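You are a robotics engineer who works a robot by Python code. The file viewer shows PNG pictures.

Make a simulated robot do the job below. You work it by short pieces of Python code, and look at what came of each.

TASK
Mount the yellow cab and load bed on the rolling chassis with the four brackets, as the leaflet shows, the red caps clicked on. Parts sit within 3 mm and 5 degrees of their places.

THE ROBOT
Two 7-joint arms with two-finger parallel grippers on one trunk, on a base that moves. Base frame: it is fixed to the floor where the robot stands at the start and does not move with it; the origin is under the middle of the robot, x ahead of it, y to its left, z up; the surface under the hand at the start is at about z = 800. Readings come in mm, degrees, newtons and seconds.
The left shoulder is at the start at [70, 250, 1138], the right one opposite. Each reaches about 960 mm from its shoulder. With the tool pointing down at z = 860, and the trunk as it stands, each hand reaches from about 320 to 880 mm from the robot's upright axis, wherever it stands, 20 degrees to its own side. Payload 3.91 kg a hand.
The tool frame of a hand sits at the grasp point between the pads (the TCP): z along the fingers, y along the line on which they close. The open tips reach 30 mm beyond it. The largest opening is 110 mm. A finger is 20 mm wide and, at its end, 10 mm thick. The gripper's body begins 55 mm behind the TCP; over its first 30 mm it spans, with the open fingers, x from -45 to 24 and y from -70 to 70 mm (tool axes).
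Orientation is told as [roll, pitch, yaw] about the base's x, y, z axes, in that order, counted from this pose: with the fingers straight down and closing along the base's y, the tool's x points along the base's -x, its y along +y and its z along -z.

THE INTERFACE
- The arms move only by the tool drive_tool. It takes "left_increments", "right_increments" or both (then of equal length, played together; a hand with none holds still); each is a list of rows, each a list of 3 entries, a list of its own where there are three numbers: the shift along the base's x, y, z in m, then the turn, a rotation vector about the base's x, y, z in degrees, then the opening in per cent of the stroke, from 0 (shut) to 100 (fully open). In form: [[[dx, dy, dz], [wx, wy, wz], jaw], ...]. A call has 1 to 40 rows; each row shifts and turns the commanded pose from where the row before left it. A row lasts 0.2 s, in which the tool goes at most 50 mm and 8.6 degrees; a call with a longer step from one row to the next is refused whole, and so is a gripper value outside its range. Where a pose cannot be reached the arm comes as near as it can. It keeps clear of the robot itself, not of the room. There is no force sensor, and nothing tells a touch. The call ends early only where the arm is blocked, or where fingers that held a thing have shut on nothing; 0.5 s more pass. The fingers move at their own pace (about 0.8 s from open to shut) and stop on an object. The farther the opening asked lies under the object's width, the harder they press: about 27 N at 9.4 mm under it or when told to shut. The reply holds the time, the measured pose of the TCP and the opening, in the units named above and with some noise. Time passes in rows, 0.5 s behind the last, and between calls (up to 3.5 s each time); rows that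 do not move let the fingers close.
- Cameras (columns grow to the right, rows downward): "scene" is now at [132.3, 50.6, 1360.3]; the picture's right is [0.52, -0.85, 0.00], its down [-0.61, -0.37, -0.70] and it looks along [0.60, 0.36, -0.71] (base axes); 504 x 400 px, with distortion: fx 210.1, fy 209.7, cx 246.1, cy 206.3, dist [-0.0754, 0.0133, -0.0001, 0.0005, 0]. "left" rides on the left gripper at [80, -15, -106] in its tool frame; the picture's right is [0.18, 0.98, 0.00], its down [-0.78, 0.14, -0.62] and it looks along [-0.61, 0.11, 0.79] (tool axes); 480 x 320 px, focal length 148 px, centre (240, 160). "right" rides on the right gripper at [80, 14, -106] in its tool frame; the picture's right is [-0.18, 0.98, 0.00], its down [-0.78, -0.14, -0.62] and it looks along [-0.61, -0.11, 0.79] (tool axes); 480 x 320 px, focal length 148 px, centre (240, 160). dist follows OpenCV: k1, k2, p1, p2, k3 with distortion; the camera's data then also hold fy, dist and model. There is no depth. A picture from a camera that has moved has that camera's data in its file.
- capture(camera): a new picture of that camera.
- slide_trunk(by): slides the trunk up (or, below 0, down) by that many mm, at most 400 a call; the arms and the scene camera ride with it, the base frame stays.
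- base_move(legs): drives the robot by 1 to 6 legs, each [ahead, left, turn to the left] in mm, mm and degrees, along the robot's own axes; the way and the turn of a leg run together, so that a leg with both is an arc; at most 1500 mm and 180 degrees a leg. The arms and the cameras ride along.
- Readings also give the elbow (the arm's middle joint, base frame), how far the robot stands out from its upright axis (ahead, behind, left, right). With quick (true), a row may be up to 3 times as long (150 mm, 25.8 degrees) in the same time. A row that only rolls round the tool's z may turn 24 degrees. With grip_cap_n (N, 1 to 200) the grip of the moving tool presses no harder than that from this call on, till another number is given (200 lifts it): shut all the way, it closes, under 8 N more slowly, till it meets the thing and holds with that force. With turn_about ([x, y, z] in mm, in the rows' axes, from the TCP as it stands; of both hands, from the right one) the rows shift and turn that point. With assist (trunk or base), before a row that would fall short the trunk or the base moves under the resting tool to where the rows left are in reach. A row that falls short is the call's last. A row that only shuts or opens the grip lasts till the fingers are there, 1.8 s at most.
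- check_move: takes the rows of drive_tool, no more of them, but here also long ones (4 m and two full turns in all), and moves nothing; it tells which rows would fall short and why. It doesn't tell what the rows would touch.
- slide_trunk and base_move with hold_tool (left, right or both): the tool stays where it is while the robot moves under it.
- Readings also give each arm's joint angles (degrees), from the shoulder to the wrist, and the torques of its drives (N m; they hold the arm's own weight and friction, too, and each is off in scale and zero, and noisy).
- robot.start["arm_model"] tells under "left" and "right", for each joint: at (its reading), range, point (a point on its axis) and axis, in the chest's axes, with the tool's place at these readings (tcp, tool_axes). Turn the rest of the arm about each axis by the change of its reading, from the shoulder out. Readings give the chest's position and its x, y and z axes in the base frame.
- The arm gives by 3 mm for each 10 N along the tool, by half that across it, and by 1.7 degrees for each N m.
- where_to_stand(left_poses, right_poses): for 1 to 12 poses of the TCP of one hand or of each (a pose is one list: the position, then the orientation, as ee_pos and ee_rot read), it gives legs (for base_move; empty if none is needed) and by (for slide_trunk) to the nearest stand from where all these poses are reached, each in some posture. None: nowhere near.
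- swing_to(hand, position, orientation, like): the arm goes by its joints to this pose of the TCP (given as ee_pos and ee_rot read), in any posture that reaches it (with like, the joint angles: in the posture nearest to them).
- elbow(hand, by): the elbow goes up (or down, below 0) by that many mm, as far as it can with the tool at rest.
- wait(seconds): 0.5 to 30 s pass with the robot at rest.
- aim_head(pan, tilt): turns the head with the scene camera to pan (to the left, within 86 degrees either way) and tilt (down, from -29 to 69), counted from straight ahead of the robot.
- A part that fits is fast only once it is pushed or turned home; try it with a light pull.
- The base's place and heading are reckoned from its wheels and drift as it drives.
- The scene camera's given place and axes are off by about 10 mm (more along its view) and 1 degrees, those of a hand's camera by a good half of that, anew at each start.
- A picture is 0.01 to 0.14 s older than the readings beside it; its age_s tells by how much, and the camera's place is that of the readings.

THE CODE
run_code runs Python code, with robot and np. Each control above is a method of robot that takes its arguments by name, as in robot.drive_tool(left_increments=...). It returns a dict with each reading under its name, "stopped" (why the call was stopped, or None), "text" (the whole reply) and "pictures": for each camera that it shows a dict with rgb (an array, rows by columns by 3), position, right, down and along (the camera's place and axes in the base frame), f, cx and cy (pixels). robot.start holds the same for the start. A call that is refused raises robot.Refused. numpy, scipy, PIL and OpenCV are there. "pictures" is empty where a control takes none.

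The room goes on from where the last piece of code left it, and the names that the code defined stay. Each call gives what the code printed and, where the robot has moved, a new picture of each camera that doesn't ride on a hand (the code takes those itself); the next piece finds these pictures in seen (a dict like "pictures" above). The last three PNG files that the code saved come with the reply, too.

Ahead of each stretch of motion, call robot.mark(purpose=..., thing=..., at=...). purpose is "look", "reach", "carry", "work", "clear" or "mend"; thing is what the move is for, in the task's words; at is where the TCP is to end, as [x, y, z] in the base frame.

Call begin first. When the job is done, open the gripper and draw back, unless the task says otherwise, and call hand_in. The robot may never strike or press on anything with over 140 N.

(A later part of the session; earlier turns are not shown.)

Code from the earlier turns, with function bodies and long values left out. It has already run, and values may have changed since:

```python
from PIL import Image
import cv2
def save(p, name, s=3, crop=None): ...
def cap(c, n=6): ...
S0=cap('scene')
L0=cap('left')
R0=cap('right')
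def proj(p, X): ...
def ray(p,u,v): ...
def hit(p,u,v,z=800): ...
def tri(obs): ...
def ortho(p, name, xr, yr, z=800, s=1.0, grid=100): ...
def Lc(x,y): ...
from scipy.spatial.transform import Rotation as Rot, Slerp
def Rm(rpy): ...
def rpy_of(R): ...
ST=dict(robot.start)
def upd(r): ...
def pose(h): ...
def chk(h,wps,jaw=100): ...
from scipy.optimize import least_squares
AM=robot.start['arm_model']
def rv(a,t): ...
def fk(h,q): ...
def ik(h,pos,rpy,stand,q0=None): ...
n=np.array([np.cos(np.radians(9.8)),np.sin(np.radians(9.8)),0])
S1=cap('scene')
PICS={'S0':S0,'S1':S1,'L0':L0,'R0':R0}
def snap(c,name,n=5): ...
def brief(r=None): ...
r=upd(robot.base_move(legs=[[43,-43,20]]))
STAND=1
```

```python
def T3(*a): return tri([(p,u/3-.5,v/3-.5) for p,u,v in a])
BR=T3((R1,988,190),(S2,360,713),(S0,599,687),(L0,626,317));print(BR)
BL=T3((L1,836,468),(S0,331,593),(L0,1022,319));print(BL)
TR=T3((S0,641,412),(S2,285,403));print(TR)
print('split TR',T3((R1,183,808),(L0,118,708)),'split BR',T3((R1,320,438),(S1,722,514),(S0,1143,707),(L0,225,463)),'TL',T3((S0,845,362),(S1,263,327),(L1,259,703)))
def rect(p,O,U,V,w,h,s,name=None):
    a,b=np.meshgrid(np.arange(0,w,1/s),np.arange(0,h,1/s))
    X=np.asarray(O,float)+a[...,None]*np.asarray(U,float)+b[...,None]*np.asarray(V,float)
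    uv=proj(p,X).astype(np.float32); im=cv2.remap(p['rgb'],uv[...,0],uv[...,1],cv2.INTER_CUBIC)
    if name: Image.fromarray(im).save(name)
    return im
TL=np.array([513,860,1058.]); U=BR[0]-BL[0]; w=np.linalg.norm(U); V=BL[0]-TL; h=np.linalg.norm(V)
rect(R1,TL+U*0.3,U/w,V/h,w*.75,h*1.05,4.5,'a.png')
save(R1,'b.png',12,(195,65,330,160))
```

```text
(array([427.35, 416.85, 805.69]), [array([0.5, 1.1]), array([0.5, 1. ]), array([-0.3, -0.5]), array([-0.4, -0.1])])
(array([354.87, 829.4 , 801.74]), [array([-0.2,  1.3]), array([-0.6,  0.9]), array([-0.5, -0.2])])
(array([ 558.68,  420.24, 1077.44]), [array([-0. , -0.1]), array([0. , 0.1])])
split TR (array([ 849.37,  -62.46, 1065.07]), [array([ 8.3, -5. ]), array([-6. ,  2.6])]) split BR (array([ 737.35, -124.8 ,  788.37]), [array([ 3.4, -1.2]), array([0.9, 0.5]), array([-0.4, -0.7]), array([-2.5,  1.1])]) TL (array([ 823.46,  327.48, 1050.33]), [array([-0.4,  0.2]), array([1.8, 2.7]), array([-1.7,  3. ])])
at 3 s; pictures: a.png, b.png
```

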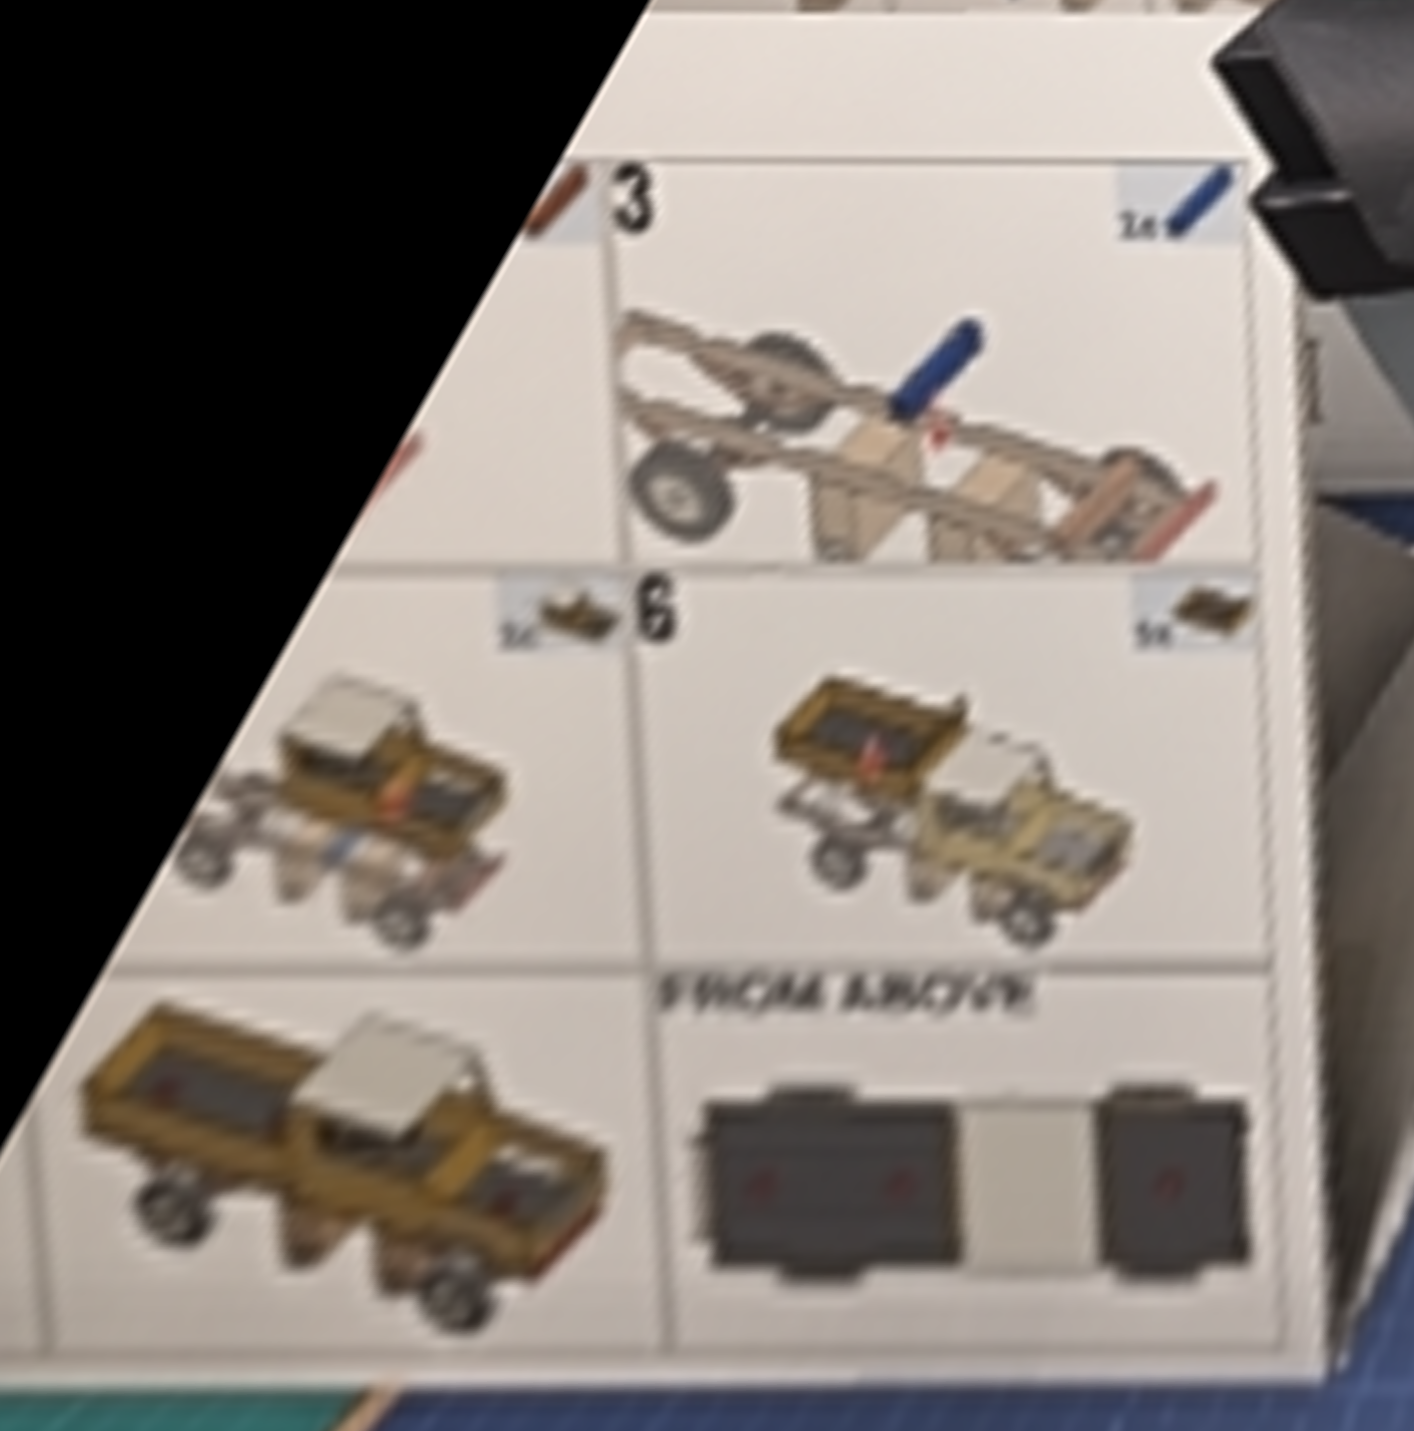

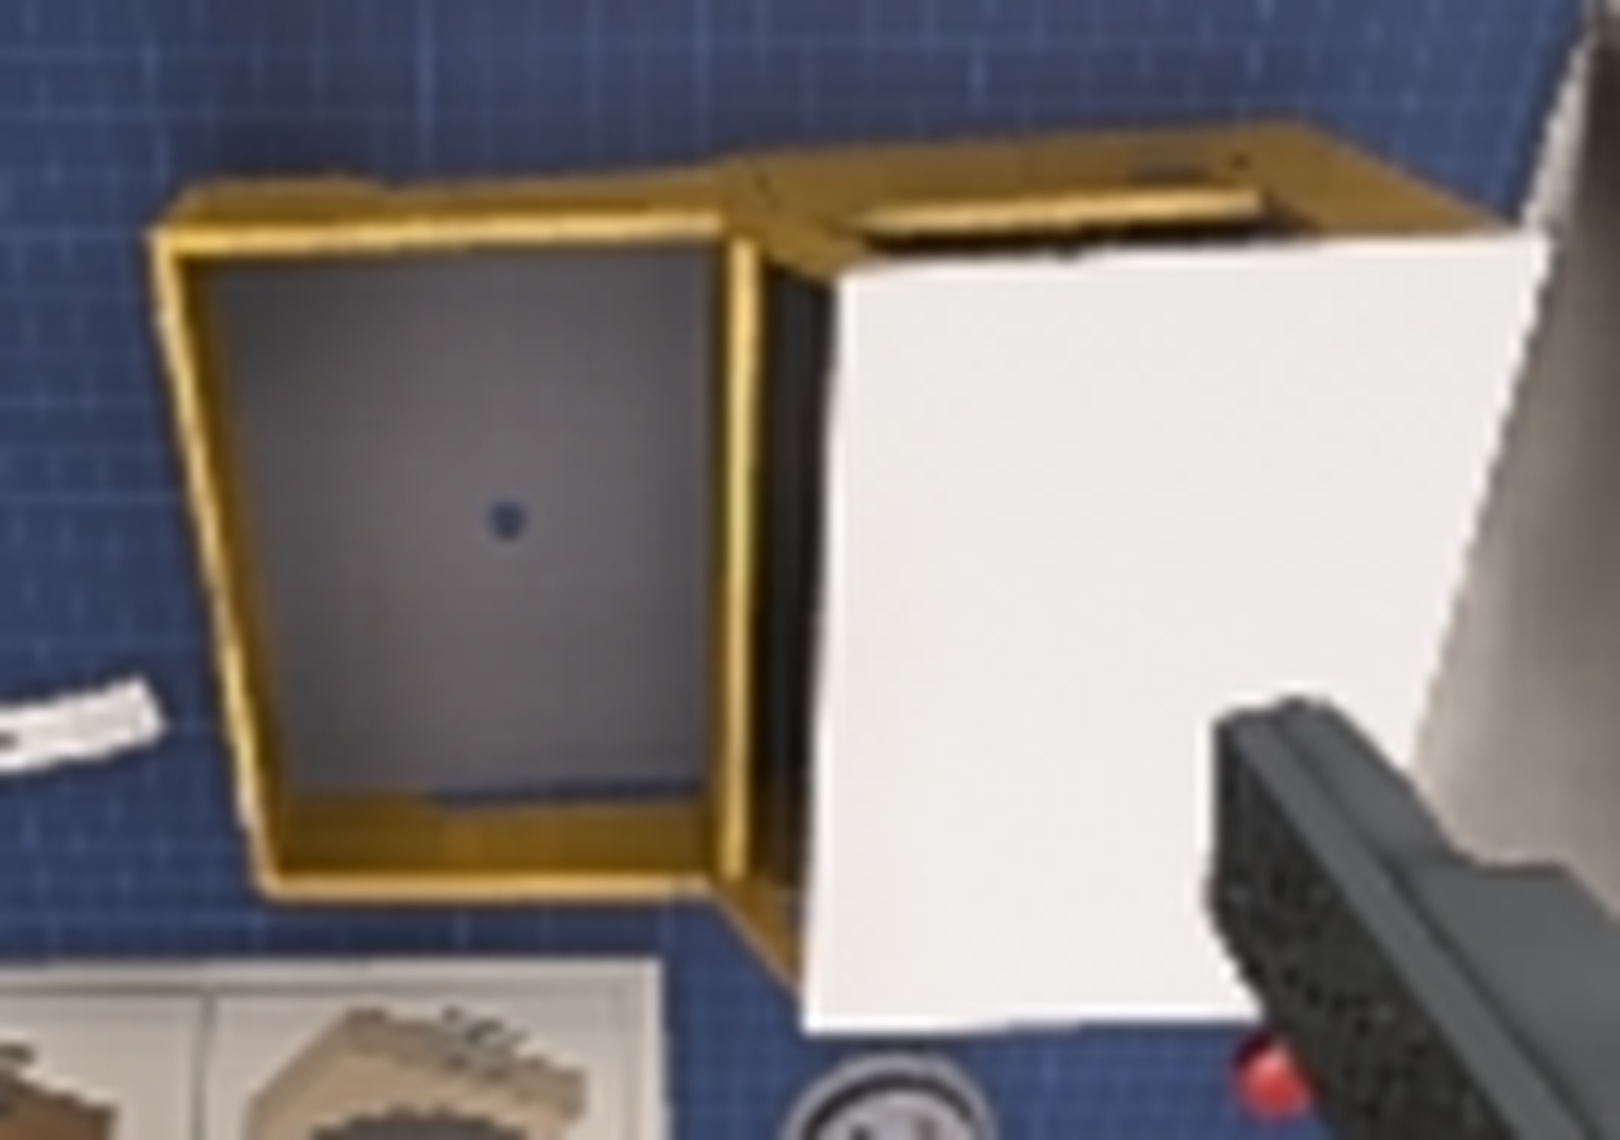

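```python
def plan(h,wps,w=None,vmax=45,wmax=8,rnd=30,n=None,wfrac=(0,0.8)):
    """wps: list of (pos, rpy); smooth rounded path; w opening in mm"""
    p0,r0=pose(h)
    P=[p0]+[np.array(a,float) for a,b in wps]; O=[r0]
    for a,b in wps:
        b=np.array([0,0,b] if np.isscalar(b) else b,float); b[2]=O[-1][2]+(b[2]-O[-1][2]+180)%360-180; O.append(b)
    Q=np.c_[np.array(P),np.array(O)]
    seg=np.maximum(np.linalg.norm(np.diff(Q[:,:3],axis=0),axis=1),np.linalg.norm(np.diff(Q[:,3:],axis=0),axis=1)*vmax/wmax)+1e-6
    D=[Q[0]]
    for i in range(1,len(Q)-1):
        a=Q[i]+(Q[i-1]-Q[i])*min(.5,rnd/seg[i-1]); b=Q[i]+(Q[i+1]-Q[i])*min(.5,rnd/seg[i])
        for t in np.linspace(0,1,12): D.append((1-t)**2*a+2*t*(1-t)*Q[i]+t*t*b)
    D.append(Q[-1]); D=np.array(D)
    s=np.r_[0,np.cumsum(np.maximum(np.linalg.norm(np.diff(D[:,:3],axis=0),axis=1),np.linalg.norm(np.diff(D[:,3:],axis=0),axis=1)*vmax/wmax)+1e-9)]
    def prof(N):
        v=np.minimum(1,np.minimum(np.arange(1,N+1),np.arange(N,0,-1))/2.5); return v/v.sum()
    N=1
    while prof(N).max()*s[-1]>vmax: N+=1
    if n: N=max(N,n)
    ss=np.r_[0,np.cumsum(prof(N))]*s[-1]
    X=np.array([np.interp(ss,s,D[:,k]) for k in range(6)]).T
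    j0=JAW[h]; j1=j0 if w is None else w/1.1
    rows=[]
    for i in range(N):
        j=j1 if (i+1)/N>wfrac[0] else j0
        rows.append([[float(v) for v in (X[i+1,:3]-X[i,:3])/1000],[float(v) for v in Rot.from_matrix(Rm(X[i+1,3:])@Rm(X[i,3:]).T).as_rotvec(degrees=True)],float(min(100,j))])
    return rows
JAW={'left':100.,'right':100.}
def run(rows,check=True,quiet=False,**kw):
    args={h+'_increments':r for h,r in rows.items()}
    if check:
        t=robot.check_move(**args)['text']
        if 'every row is in reach' not in t: print('NOT MOVED:',t); return None
    r=upd(robot.drive_tool(**args,**kw))
    for h in rows: JAW[h]=rows[h][-1][2]
    if not quiet:
        print('t',ST['t'],'stopped',ST['stopped'],'chest',ST['chest position'])
        for h in rows: print(' ',h,ST[h+'_ee_pos'],ST[h+'_ee_rot'],'w',ST[h+'_width'],'q',ST[h+'_joint angles'],'elb',ST[h+'_elbow'],'tq',ST[h+'_joint torques'])
    return r
def go(h,wps,w=None,vmax=45,wmax=8,rnd=30,wfrac=(0,.8),n=None,**kw):
    return run({h:plan(h,wps,w,vmax,wmax,rnd,n,wfrac)},**kw)
def grip(h,w,**kw): return run({h:[[[0,0,0],[0,0,0],w/1.1]]},check=False,**kw)
print(robot.check_move(right_increments=plan('right',[([640,-120,1020],5),([800,-290,1000],10),([850,-287,930],15),([850,-287,838],15)]))['text'])
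r=go('right',[([640,-120,1020],5)],w=60)
snap('right','R2'); save(R2,'a.png',3)
```

```text
every row is in reach
t 6.2 stopped None chest [52.7, -33.3, 1137.8]
  right [639.6, -123.9, 1021.8] [0.0, 0.2, 4.9] w 59.9 q [92.6, 58.0, -81.4, 113.3, -84.5, 99.3, -108.8] elb [533.0, -475.3, 1151.8] tq [19.97, 0.22, 8.12, -0.59, -0.1, 0.14, -0.03]
at 6 s; pictures: scene, a.png
```

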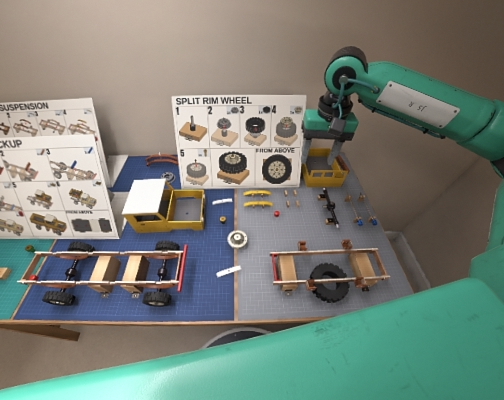

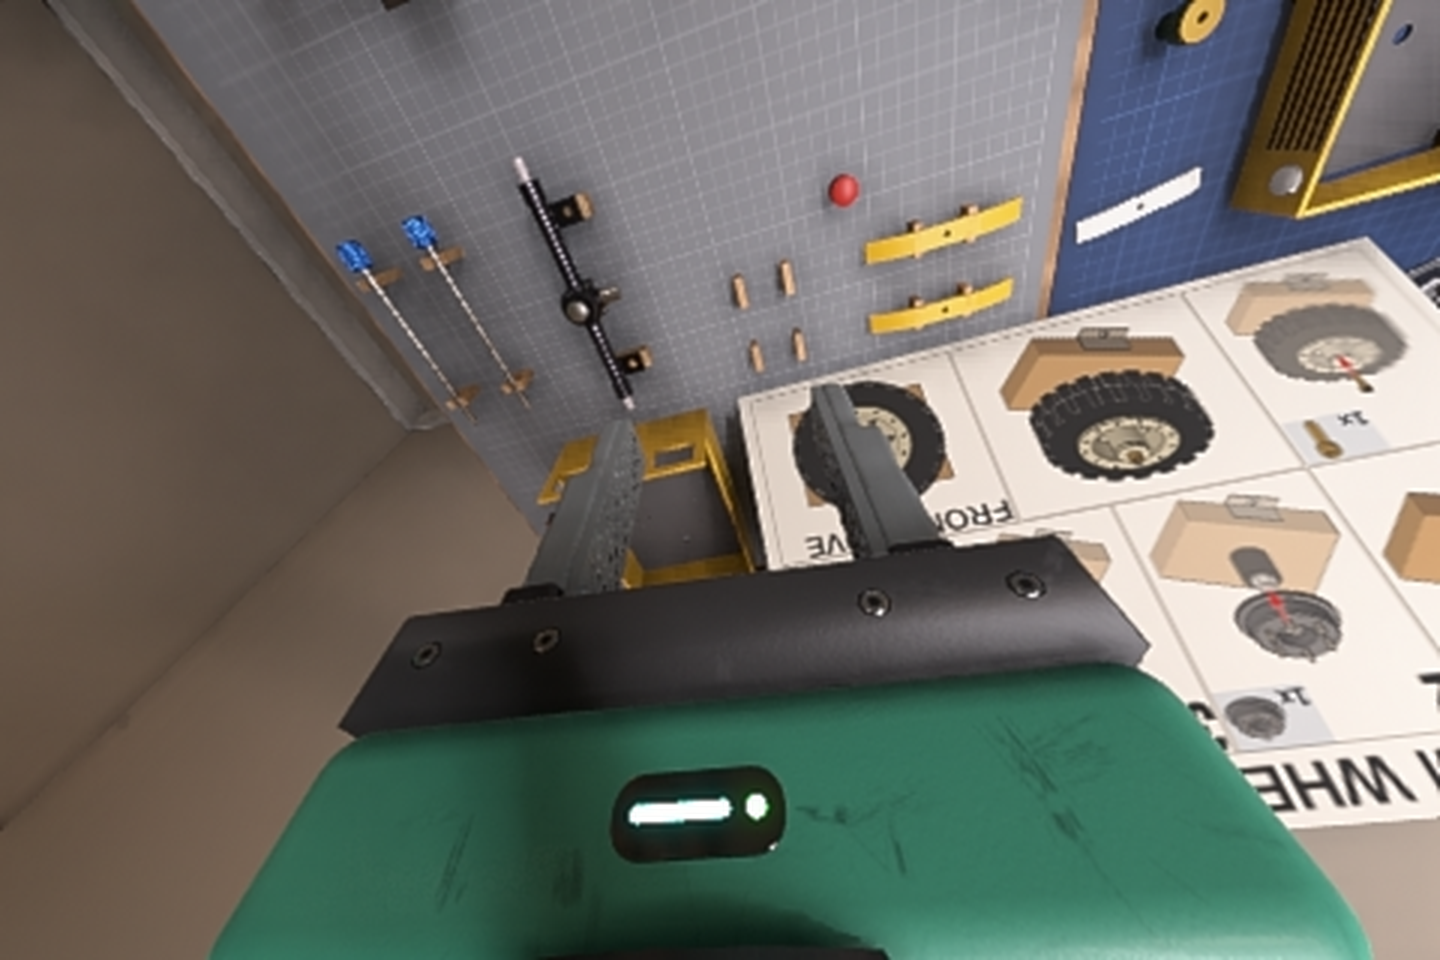

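```python
snap('scene','S3'); snap('left','L2')
r=go('right',[([740,-260,1015],8),([835,-290,990],13)],w=26,rnd=80)
snap('right','R3'); save(R3,'a.png',3); brief()
```

```text
t 8.8 stopped None chest [53.0, -33.7, 1137.9]
  right [836.1, -288.5, 989.9] [0.0, -0.1, 13.0] w 25.8 q [89.3, 60.4, -82.4, 75.6, -92.1, 96.5, -157.6] elb [517.7, -486.8, 1139.1] tq [22.5, 0.45, 8.22, 0.04, -0.25, 0.19, -0.02]
t 8.8 stopped None base [47.4, -33.4, 20.1] chest [53.0, -33.7, 1137.9]
left [197.9, 559.0, 1174.9] [-0.1, 0.1, 20.3] w 109.8 q [34.7, 112.6, -10.7, 117.3, 119.0, -103.1, 21.7] elb [-164.9, 548.9, 1274.7] tq [3.44, 14.95, 7.88, -3.58, 0.04, -0.16, 0.11]
right [836.1, -288.5, 989.9] [0.0, -0.1, 13.0] w 25.8 q [89.3, 60.4, -82.4, 75.6, -92.1, 96.5, -157.6] elb [517.7, -486.8, 1139.1] tq [22.5, 0.45, 8.22, 0.04, -0.25, 0.19, -0.02]
at 9 s; pictures: scene, a.png
```

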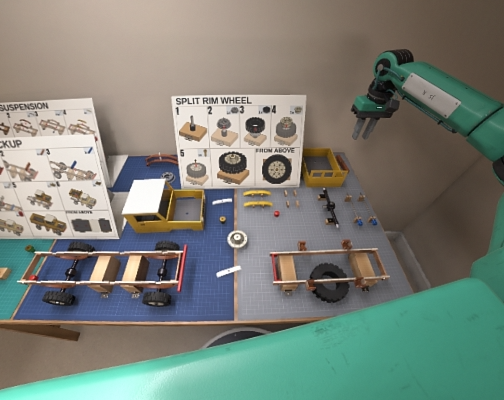

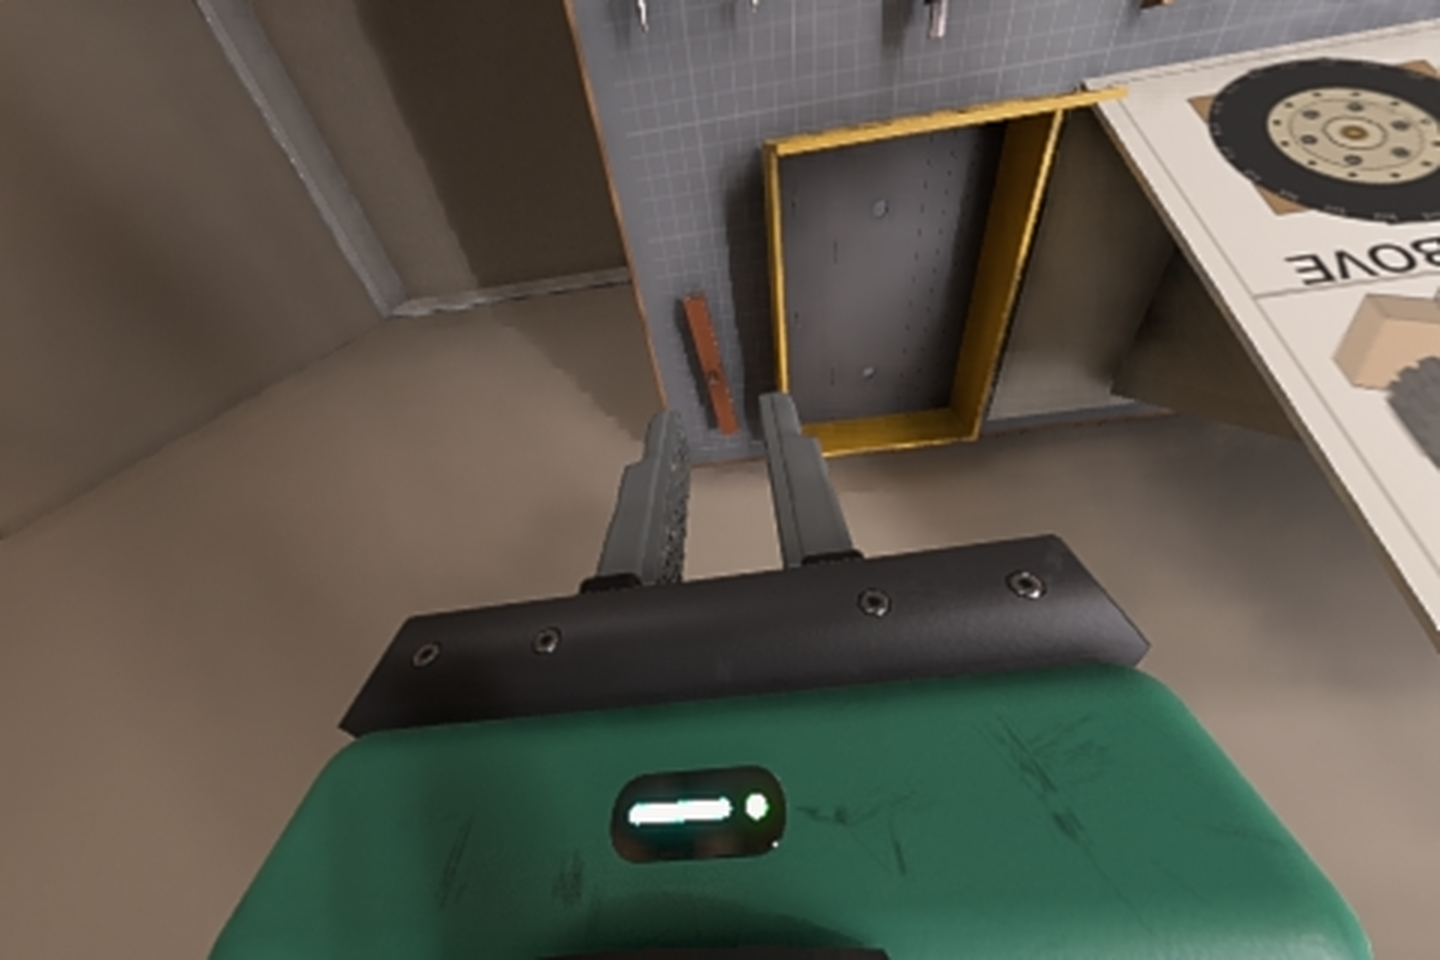

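```python
snap('scene','S4')
TH=np.radians(10.0); EX=np.array([np.cos(TH),np.sin(TH),0]); EY=np.array([-np.sin(TH),np.cos(TH),0]); EZ=np.array([0,0,1.])
def W(a,b,z): return a*EX+b*EY+z*EZ
def Tb(X): X=np.asarray(X); return np.stack([X@EX,X@EY,X[...,2]],-1)
def top(p,ar,br,z=800,s=3,name=None,grid=0):
    im=np.ascontiguousarray(rect(p,W(ar[1],br[1],z),-EY,-EX,br[1]-br[0],ar[1]-ar[0],s))
    if grid:
        for x in np.arange(np.ceil(ar[0]/grid)*grid,ar[1],grid):
            r=int(round((ar[1]-x)*s)); cv2.line(im,(0,r),(14,r),(0,255,255),1); cv2.putText(im,'%d'%x,(16,r+4),0,0.45,(255,255,0),1)
        for y in np.arange(np.ceil(br[0]/grid)*grid,br[1],grid):
            c=int(round((br[1]-y)*s)); cv2.line(im,(c,0),(c,14),(0,255,255),1); cv2.putText(im,'%d'%y,(c-12,28),0,0.45,(255,255,0),1)
    if name: Image.fromarray(im).save(name)
    return im
top(R2,(420,900),(-480,100),s=2.6,name='a.png',grid=50)
top(R3,(420,900),(-480,100),s=2.6,name='b.png',grid=50)
top(R0,(280,760),(-480,100),s=2.6,name='c.png',grid=50)
```

```text
at 9 s; pictures: a.png, b.png, c.png
```

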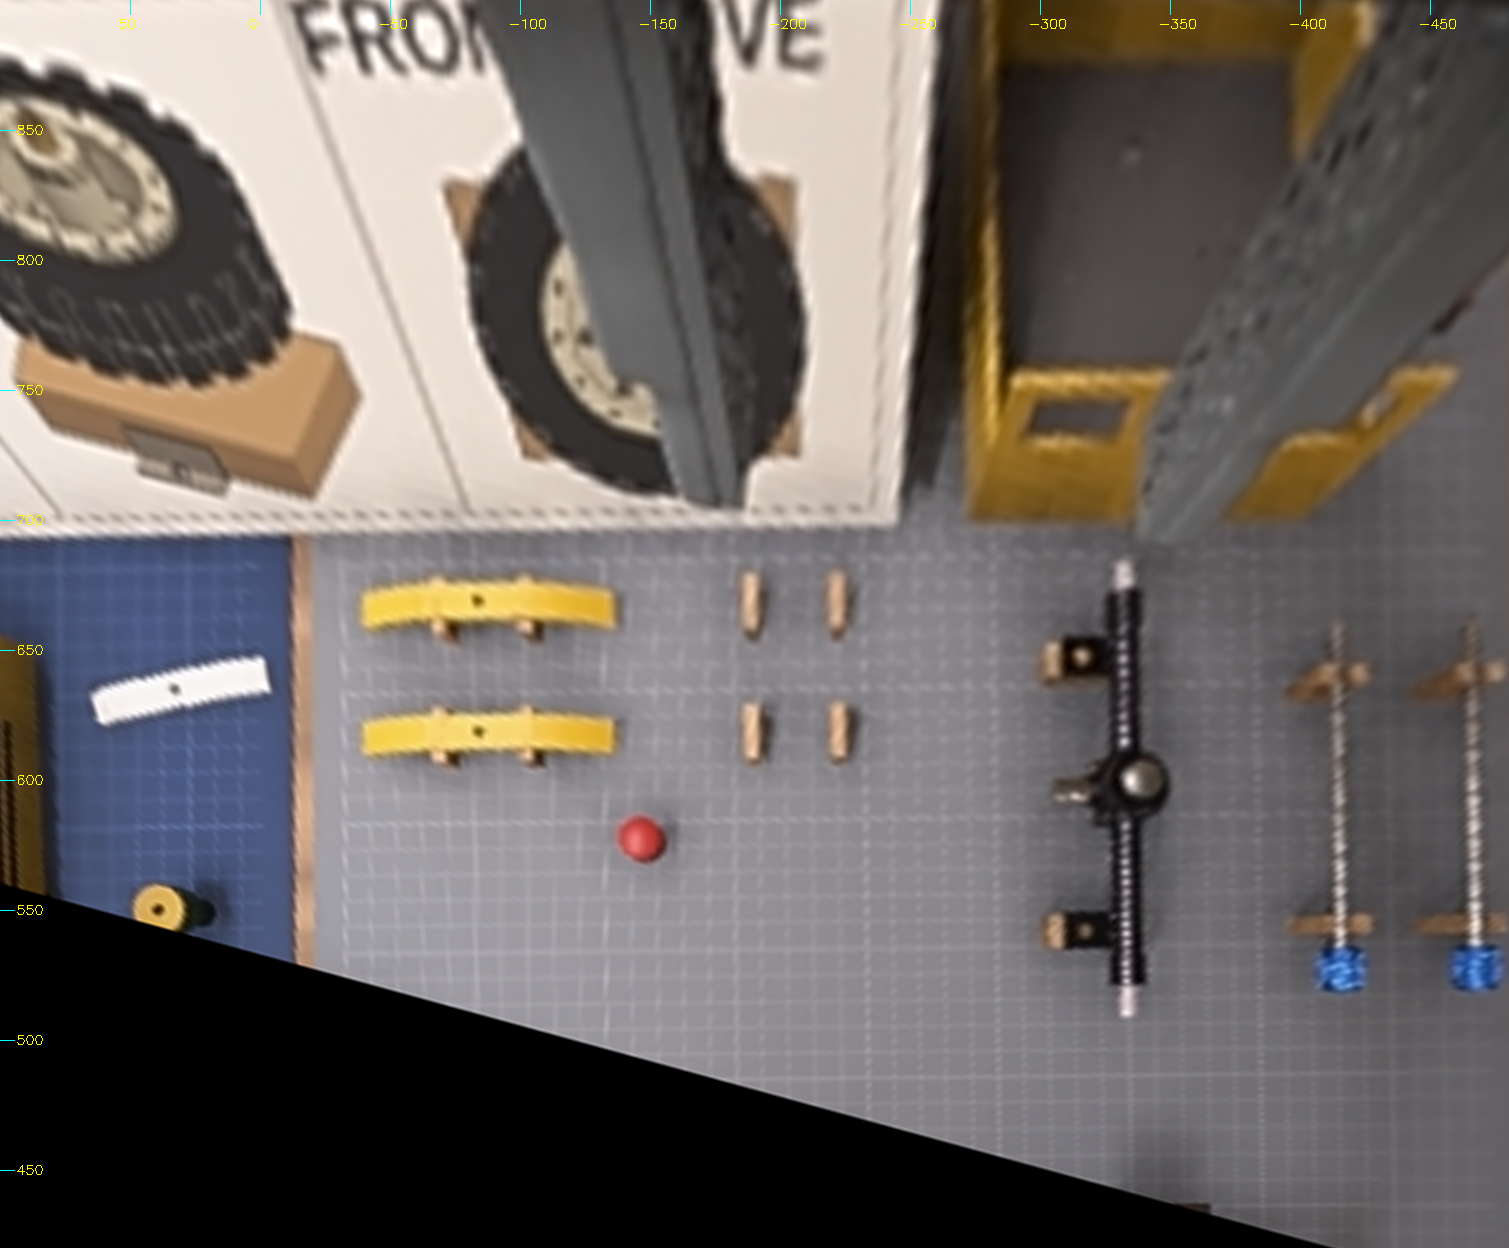

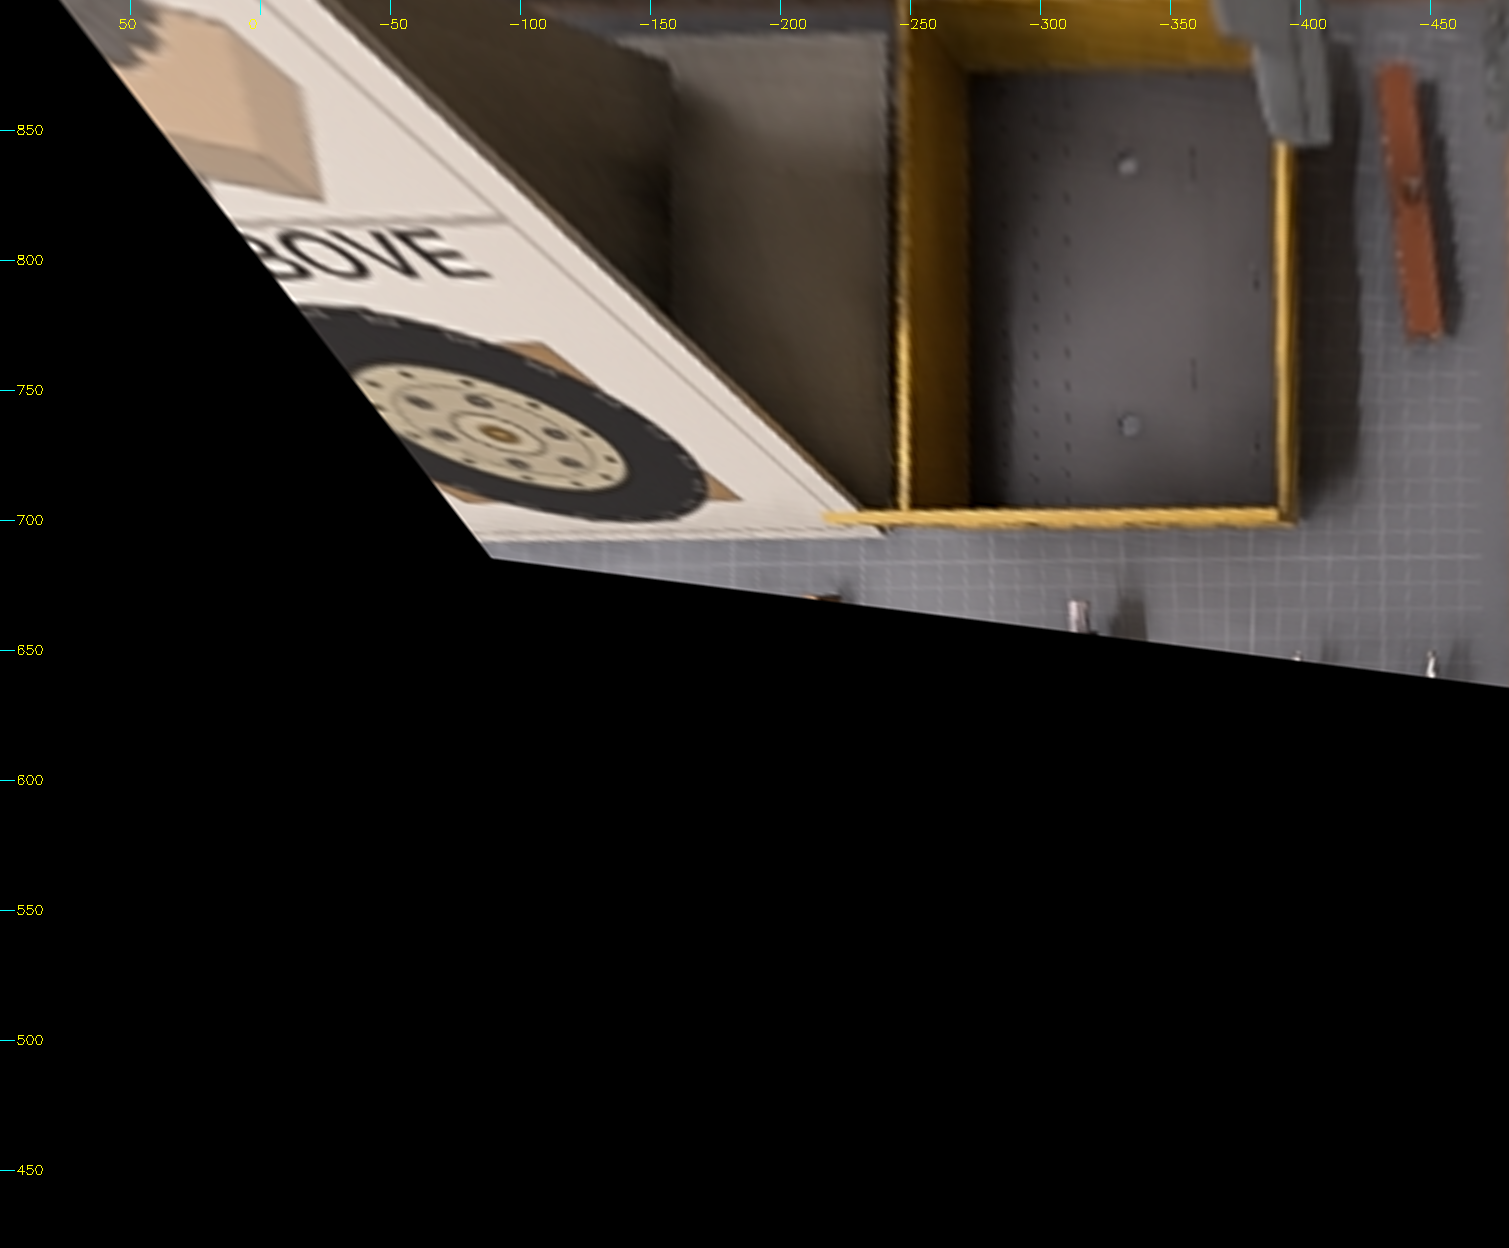

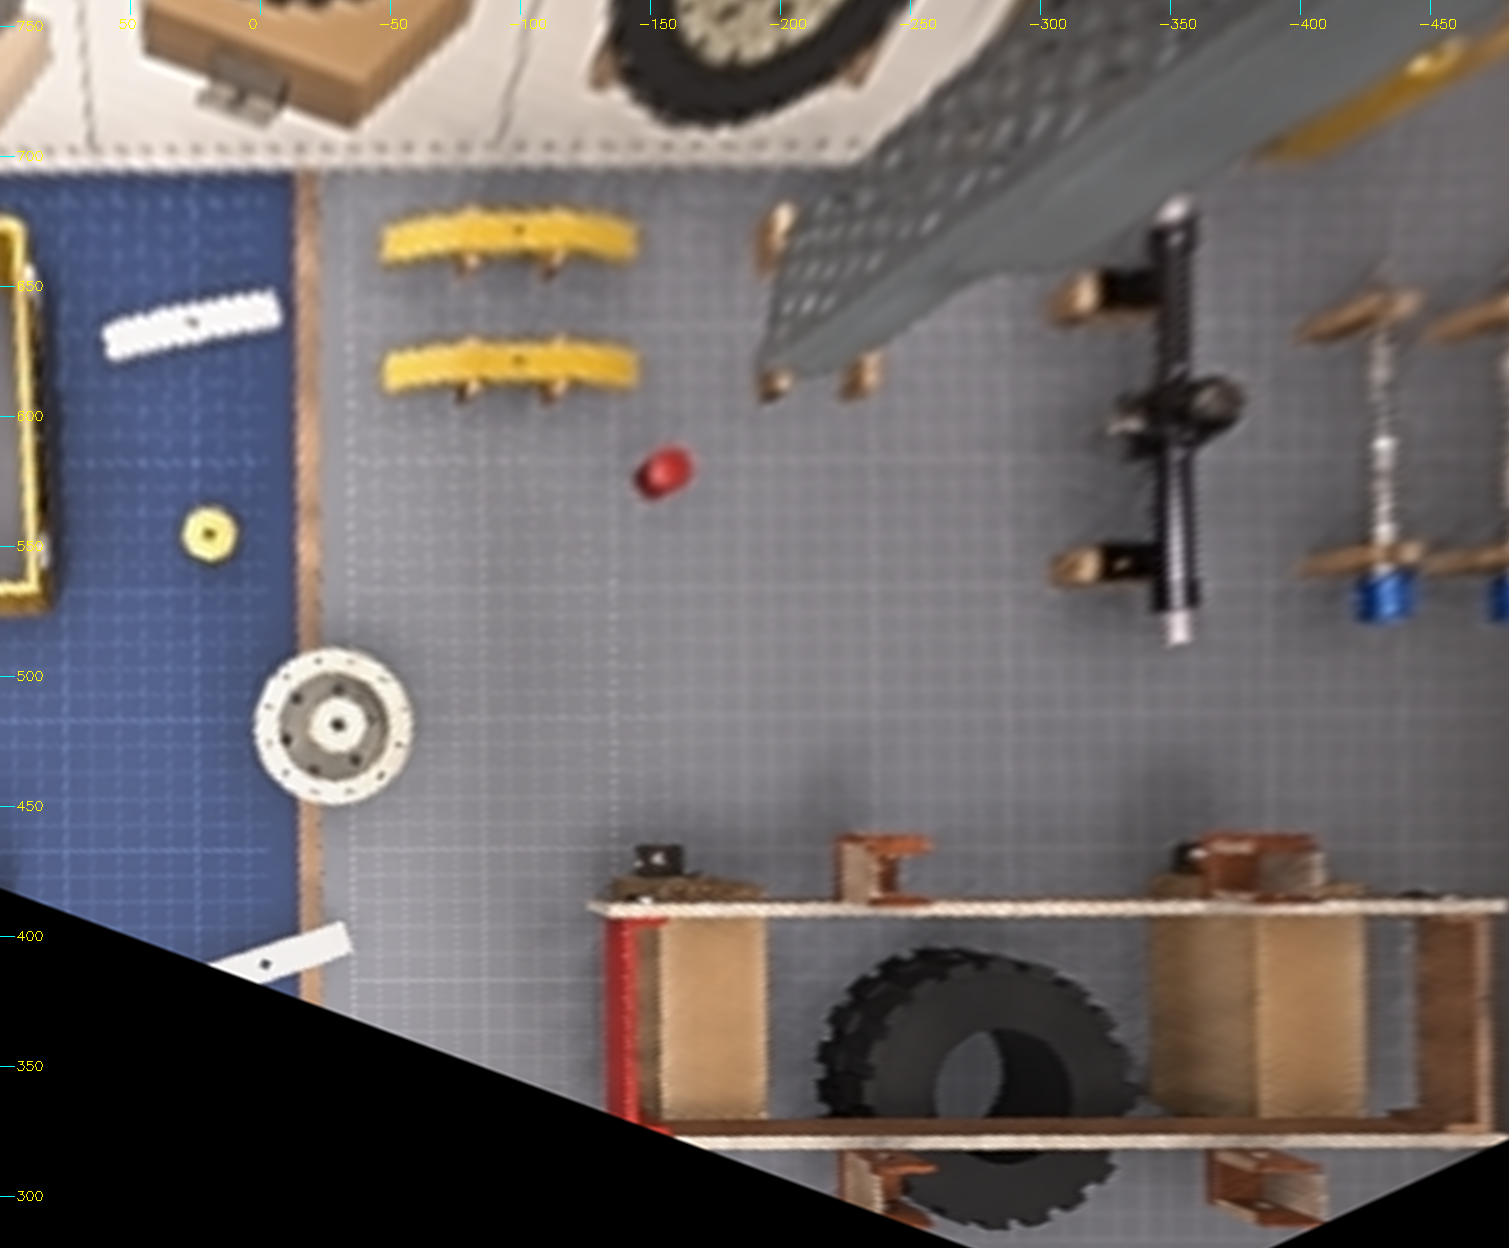

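```python
src='''
import numpy as np, cv2
MATS={'grey':((290,880),(-465,-38)),'blue':((290,880),(2,522)),'green':((290,880),(568,950))}
PAR={}
def getp(k,n): return PAR.setdefault(k,np.zeros(n))
def Rv(v):
    t=np.radians(np.linalg.norm(v)); return np.eye(3) if t<1e-12 else rv(v/np.linalg.norm(v),t)
def standT(k,P=None):
    s=(P or PAR).get(('st',k),np.zeros(3)); R=rv([0,0,1],np.radians(s[2]))
    c=np.array([400,200,0.]); R0_=rv([0,0,1],-TH)
    return R@R0_, c-R@c+np.array([s[0],s[1],0])
def toT(X,k=None):
    R,t=standT(STAND if k is None else k); return np.asarray(X,float)@R.T+t
def toB(X,k=None):
    R,t=standT(STAND if k is None else k); return (np.asarray(X,float)-t)@R
def yawB(y,k=None): return y+np.degrees(TH)-PAR.get(('st',STAND if k is None else k),np.zeros(3))[2]
def C(name,P=None,noise=True):
    P=P or PAR; p=PICS[name]; q=dict(p)
    R=np.c_[p['right'],p['down'],p['along']]; u,_,vt=np.linalg.svd(R); R=u@vt
    he=P.get(('he',p['cam']),np.zeros(7)); pos=p['position']+R@he[:3]; R=R@Rv(he[3:6])
    nz=P.get(('pic',name),np.zeros(6)) if noise else np.zeros(6)
    o=p.get('tcp',p['position']); Rn=Rv(nz[3:]); pos=o+Rn@(pos-o)+nz[:3]; R=Rn@R
    Rs,ts=standT(p['stand'],P); pos=Rs@pos+ts; R=Rs@R
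    q['position']=pos; q['right'],q['down'],q['along']=R.T
    q['f']=p['f']*(1+he[6]/100)
    if 'fy' in p: q['fy']=p['fy']*(1+he[6]/100)
    cc=P.get(('cc',p['cam']),np.zeros(2)); q['cx']=p['cx']+cc[0]; q['cy']=p['cy']+cc[1]
    if 'tcp' in p: q['T']=Rs@(p['tcp']+nz[:3])+ts; q['RT']=Rs@Rn@Rm(p['rpy'])
    return q
def CT(name,P=None):
    """camera in tool frame"""
    P=P or PAR; p=PICS[name]; q=dict(p); pos,R=NOM[p['cam']]
    he=P.get(('he',p['cam']),np.zeros(7)); q['position']=pos+R@he[:3]; R=R@Rv(he[3:6]); q['right'],q['down'],q['along']=R.T
    q['f']=p['f']*(1+he[6]/100); cc=P.get(('cc',p['cam']),np.zeros(2)); q['cx']=p['cx']+cc[0]; q['cy']=p['cy']+cc[1]
    return q
def rays(p,uv):
    uv=np.asarray(uv,float); a=(uv[...,0]-p['cx'])/p['f']; b=(uv[...,1]-p['cy'])/p.get('fy',p['f'])
    if 'dist' in p:
        k1,k2,p1,p2,k3=p['dist']; a0,b0=a,b
        for i in range(12):
            r2=a*a+b*b; g=1+k1*r2+k2*r2*r2
            a,b=(a0-2*p1*a*b-p2*(r2+2*a*a))/g,(b0-p1*(r2+2*b*b)-2*p2*a*b)/g
    return a[...,None]*p['right']+b[...,None]*p['down']+p['along']
def hits(p,uv,z):
    d=rays(p,uv); return p['position']+d*((z-p['position'][2])/d[...,2])[...,None]
def ZT(P=None): return 800+(P or PAR).get('zt',np.zeros(1))[0]
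GM={}
def gridmeas(name,thr=0.33,cell=30):
    p=C(name); H,Wd=p['rgb'].shape[:2]; uv=np.stack(np.meshgrid(np.arange(Wd),np.arange(H)),-1).astype(float)
    X=hits(p,uv,ZT()); ok=rays(p,uv)[...,2]<-0.1
    rgb=p['rgb'].astype(np.float32); g=rgb.mean(2); bl=cv2.GaussianBlur(g,(0,0),2.0); hp=g/(bl+1)-1; hp-=cv2.GaussianBlur(hp,(0,0),3.0)
    cb=cv2.GaussianBlur(rgb,(0,0),0.8); ch=cb/(cb.sum(2,keepdims=True)+1)
    out=[]
    for mi,(m,(ar,br)) in enumerate(MATS.items()):
        col={'grey':(abs(ch[...,0]-.33)<.018)&(ch[...,2]>.325)&(ch[...,2]<.37)&(g>60)&(g<190),'blue':(ch[...,2]>.40)&(ch[...,1]>.26),'green':(ch[...,0]<.27)&(ch[...,1]>.36)}[m]
        mk=ok&col&(X[...,0]>ar[0])&(X[...,0]<ar[1])&(X[...,1]>br[0])&(X[...,1]<br[1])&(hp>-0.12)&(hp<0.4)
        mk=cv2.erode(mk.astype(np.uint8),np.ones((5,5),np.uint8))>0
        if mk.sum()<50: continue
        Xm=X[mk]; hm=hp[mk]; um=uv[mk]
        cid=(Xm[:,0]//cell).astype(int)*1000+(Xm[:,1]//cell).astype(int)
        for c in np.unique(cid):
            s=cid==c
            if s.sum()<60: continue
            x=Xm[s]; h=hm[s]-hm[s].mean()
            for ax in (0,1):
                if x[:,ax].std()<6: continue
                ph=2*np.pi*x[:,ax]/10; A=np.c_[np.cos(ph),np.sin(ph),np.ones(len(ph))]
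                co=np.linalg.lstsq(A,h,rcond=None)[0]; amp=np.hypot(co[0],co[1]); cc=amp/np.sqrt(2)/h.std()
                if cc>thr and cc*np.sqrt(s.sum())>4.5 and amp>0.006:
                    off=np.arctan2(co[1],co[0])/2/np.pi*10; xc=x.mean(0); u=proj(p,xc)
                    out.append([u[0],u[1],mi,ax,xc[ax]-off])
    GM[name]=np.array(out).reshape(-1,5); return len(out)
def gridres(name,P=None):
    P=P or PAR; G=GM[name]; X=hits(C(name,P),G[:,:2],ZT(P)); ax=G[:,3].astype(int); mi=G[:,2].astype(int)
    v=X[np.arange(len(G)),ax]; sc=P.get('gs',np.zeros(2))[ax]/100
    return (v+(v-np.array([500,200])[ax])*sc-P['ph'][mi*2+ax]-G[:,4]+5)%10-5
OBS={}
EXTRA=[]
def BA(names,free_pts=True,verbose=True,fixed=()):
    cams=sorted({PICS[n]['cam'] for n in names}); sts=sorted({PICS[n]['stand'] for n in names})
    keys=[('zt',1,[5.]),('ph',6,[50.]*6),('gs',2,[.1,.1])]
    for c in cams: keys+= [(('he',c),7,[5,5,7,.7,.7,.7,.3] if c!='scene' else [10,10,15,1,1,1,.3]),(('cc',c),2,[.5,.5])]
    for s in sts: keys.append((('st',s),3,[4,4,.7] if s else [.01,.01,2]))
    for n in names: keys.append((('pic',n),6,[.25,.25,.25,.06,.06,.06] if PICS[n]['cam']!='scene' else [.7,.7,.7,.12,.12,.12]))
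    pts=[k for k in OBS if sum(o[0] in names for o in OBS[k])>=2]
    for k in pts:
        PAR[('pt',k)]=tri([(C(o[0]),o[1],o[2]) for o in OBS[k] if o[0] in names])[0]; keys.append((('pt',k),3,[1e6]*3))
    for e in EXTRA: keys+=e.get('keys',[])
    keys=[k for k in keys if k[0] not in fixed]
    x0=np.concatenate([getp(k,n) for k,n,s in keys]); sig=np.concatenate([s for k,n,s in keys]).astype(float)
    def unp(x):
        P=dict(PAR); i=0
        for k,n,s in keys: P[k]=x[i:i+n]; i+=n
        return P
    rob=lambda r: np.sign(r)*np.sqrt(4*np.log1p(r*r/4))
    blocks=[]
    for n in names:
        dep={'zt','ph','gs',('he',PICS[n]['cam']),('cc',PICS[n]['cam']),('st',PICS[n]['stand']),('pic',n)}
        if n in GM and len(GM[n]): blocks.append((dep,lambda P,n=n: rob(gridres(n,P)/0.35)*0.7))
        ob=[(k,o) for k in pts for o in OBS[k] if o[0]==n]
        if ob: blocks.append((dep|{('pt',k) for k,o in ob},lambda P,n=n,ob=ob: rob(((proj(C(n,P),np.array([P[('pt',k)] for k,o in ob]))-np.array([o[1:3] for k,o in ob]))/0.4).ravel())))
    for e in EXTRA: blocks.append((set(e['dep']),e['fun']))
    def fun(x):
        P=unp(x); return np.concatenate([b(P) for d,b in blocks]+[x/sig])
    def jac(x):
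        P=unp(x); base=[b(P) for d,b in blocks]; off=np.r_[0,np.cumsum([len(b) for b in base])]
        J=np.zeros((off[-1]+len(x),len(x))); J[off[-1]:]=np.diag(1/sig); i=0
        for k,n,s in keys:
            for j in range(n):
                Q=dict(P); v=P[k].copy(); v[j]+=1e-4; Q[k]=v
                for bi,(d,b) in enumerate(blocks):
                    if k in d: J[off[bi]:off[bi+1],i+j]=np.clip((b(Q)-base[bi])/1e-4,-1e3,1e3)
            i+=n
        return J
    s=least_squares(fun,x0,jac,max_nfev=30,x_scale='jac'); PAR.update({k:np.array(v) for k,v in unp(s.x).items()})
    sd=unp(np.sqrt(np.diag(np.linalg.inv(s.jac.T@s.jac))))
    if verbose:
        for k,n,_ in keys:
            if k[0]=='pic':
                r=gridres(k[1]) if k[1] in GM and len(GM[k[1]]) else np.zeros(1)
                if verbose>1 or k[1] in names[-6:]: print(k,PAR[k],'n',len(r),'med %.2f'%np.median(abs(r)),'out',(abs(r)>1.5).sum())
            else: print(k,PAR[k],'+-',sd[k])
'''
exec(src)
NOM={}
def setnom():
    for c in('left','right'):
        L=[(Rm(p['rpy']).T@(p['position']-p['tcp']),Rm(p['rpy']).T@np.c_[p['right'],p['down'],p['along']]) for p in PICS.values() if p['cam']==c]
        u,_,vt=np.linalg.svd(np.mean([l[1] for l in L],0)); NOM[c]=(np.mean([l[0] for l in L],0),u@vt); print(c,NOM[c][0],np.std([l[0] for l in L],0))
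setnom()
PAR['ph']=np.zeros(6)
for nme in PICS:
    gridmeas(nme); G=GM[nme]; r=gridres(nme); o=[]
    for k in range(6):
        s=(G[:,2]*2+G[:,3])==k
        if s.sum()>2: z=np.exp(2j*np.pi*r[s]/10).mean(); o.append('%d:%d %.1f(%.2f)'%(k,s.sum(),np.angle(z)/2/np.pi*10,abs(z)))
    print(nme,o)
save(R0,'a.png',8,(150,115,350,210))
save(R3,'b.png',14,(190,90,300,205))
```

```text
left [  80.6   -14.28 -106.03] [0.74 0.96 0.43]
right [  80.38   13.23 -105.71] [0.89 0.5  0.71]
S0 ['0:43 -2.2(0.84)', '1:64 -2.3(0.89)', '2:19 -0.4(0.90)', '3:20 -2.8(0.94)']
S1 ['0:15 2.1(0.80)', '1:26 1.0(0.93)', '2:25 4.5(0.75)', '3:33 2.1(0.53)']
L0 ['0:6 1.5(0.80)', '2:27 -4.2(0.25)', '3:19 -1.4(0.29)', '4:43 -0.6(0.42)', '5:31 -5.0(0.89)']
R0 ['0:60 4.3(0.88)', '1:71 3.6(0.72)', '2:35 2.5(0.37)', '3:49 4.3(0.89)']
R1 ['0:55 -2.6(0.61)', '1:58 3.7(0.70)', '2:37 2.1(0.40)', '3:54 -3.4(0.87)', '5:3 -3.8(0.99)']
L1 ['2:14 -3.2(0.43)', '3:17 3.1(0.40)', '4:7 -0.5(0.89)', '5:4 -1.5(0.86)']
S2 ['0:24 0.5(0.91)', '1:30 1.3(0.95)', '2:23 1.3(0.92)', '3:24 1.7(0.77)', '4:6 2.0(0.93)', '5:7 -1.9(0.99)']
R2 ['0:44 -4.2(0.69)', '1:76 -3.3(0.77)', '2:10 1.9(0.76)', '3:10 -2.6(0.99)']
S3 ['0:32 0.2(0.90)', '1:40 1.6(0.90)', '2:22 1.2(0.90)', '3:24 1.8(0.77)', '4:7 2.4(0.85)', '5:8 -1.9(0.99)']
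L2 ['2:12 -3.6(0.44)', '3:16 3.5(0.31)', '4:7 -0.9(0.91)', '5:3 -1.8(0.94)']
R3 ['1:14 -1.4(0.94)']
S4 ['0:29 0.4(0.89)', '1:39 1.5(0.91)', '2:23 1.4(0.91)', '3:23 1.8(0.76)', '4:10 2.7(0.86)', '5:8 -2.0(0.99)']
at 9 s; pictures: a.png, b.png
```

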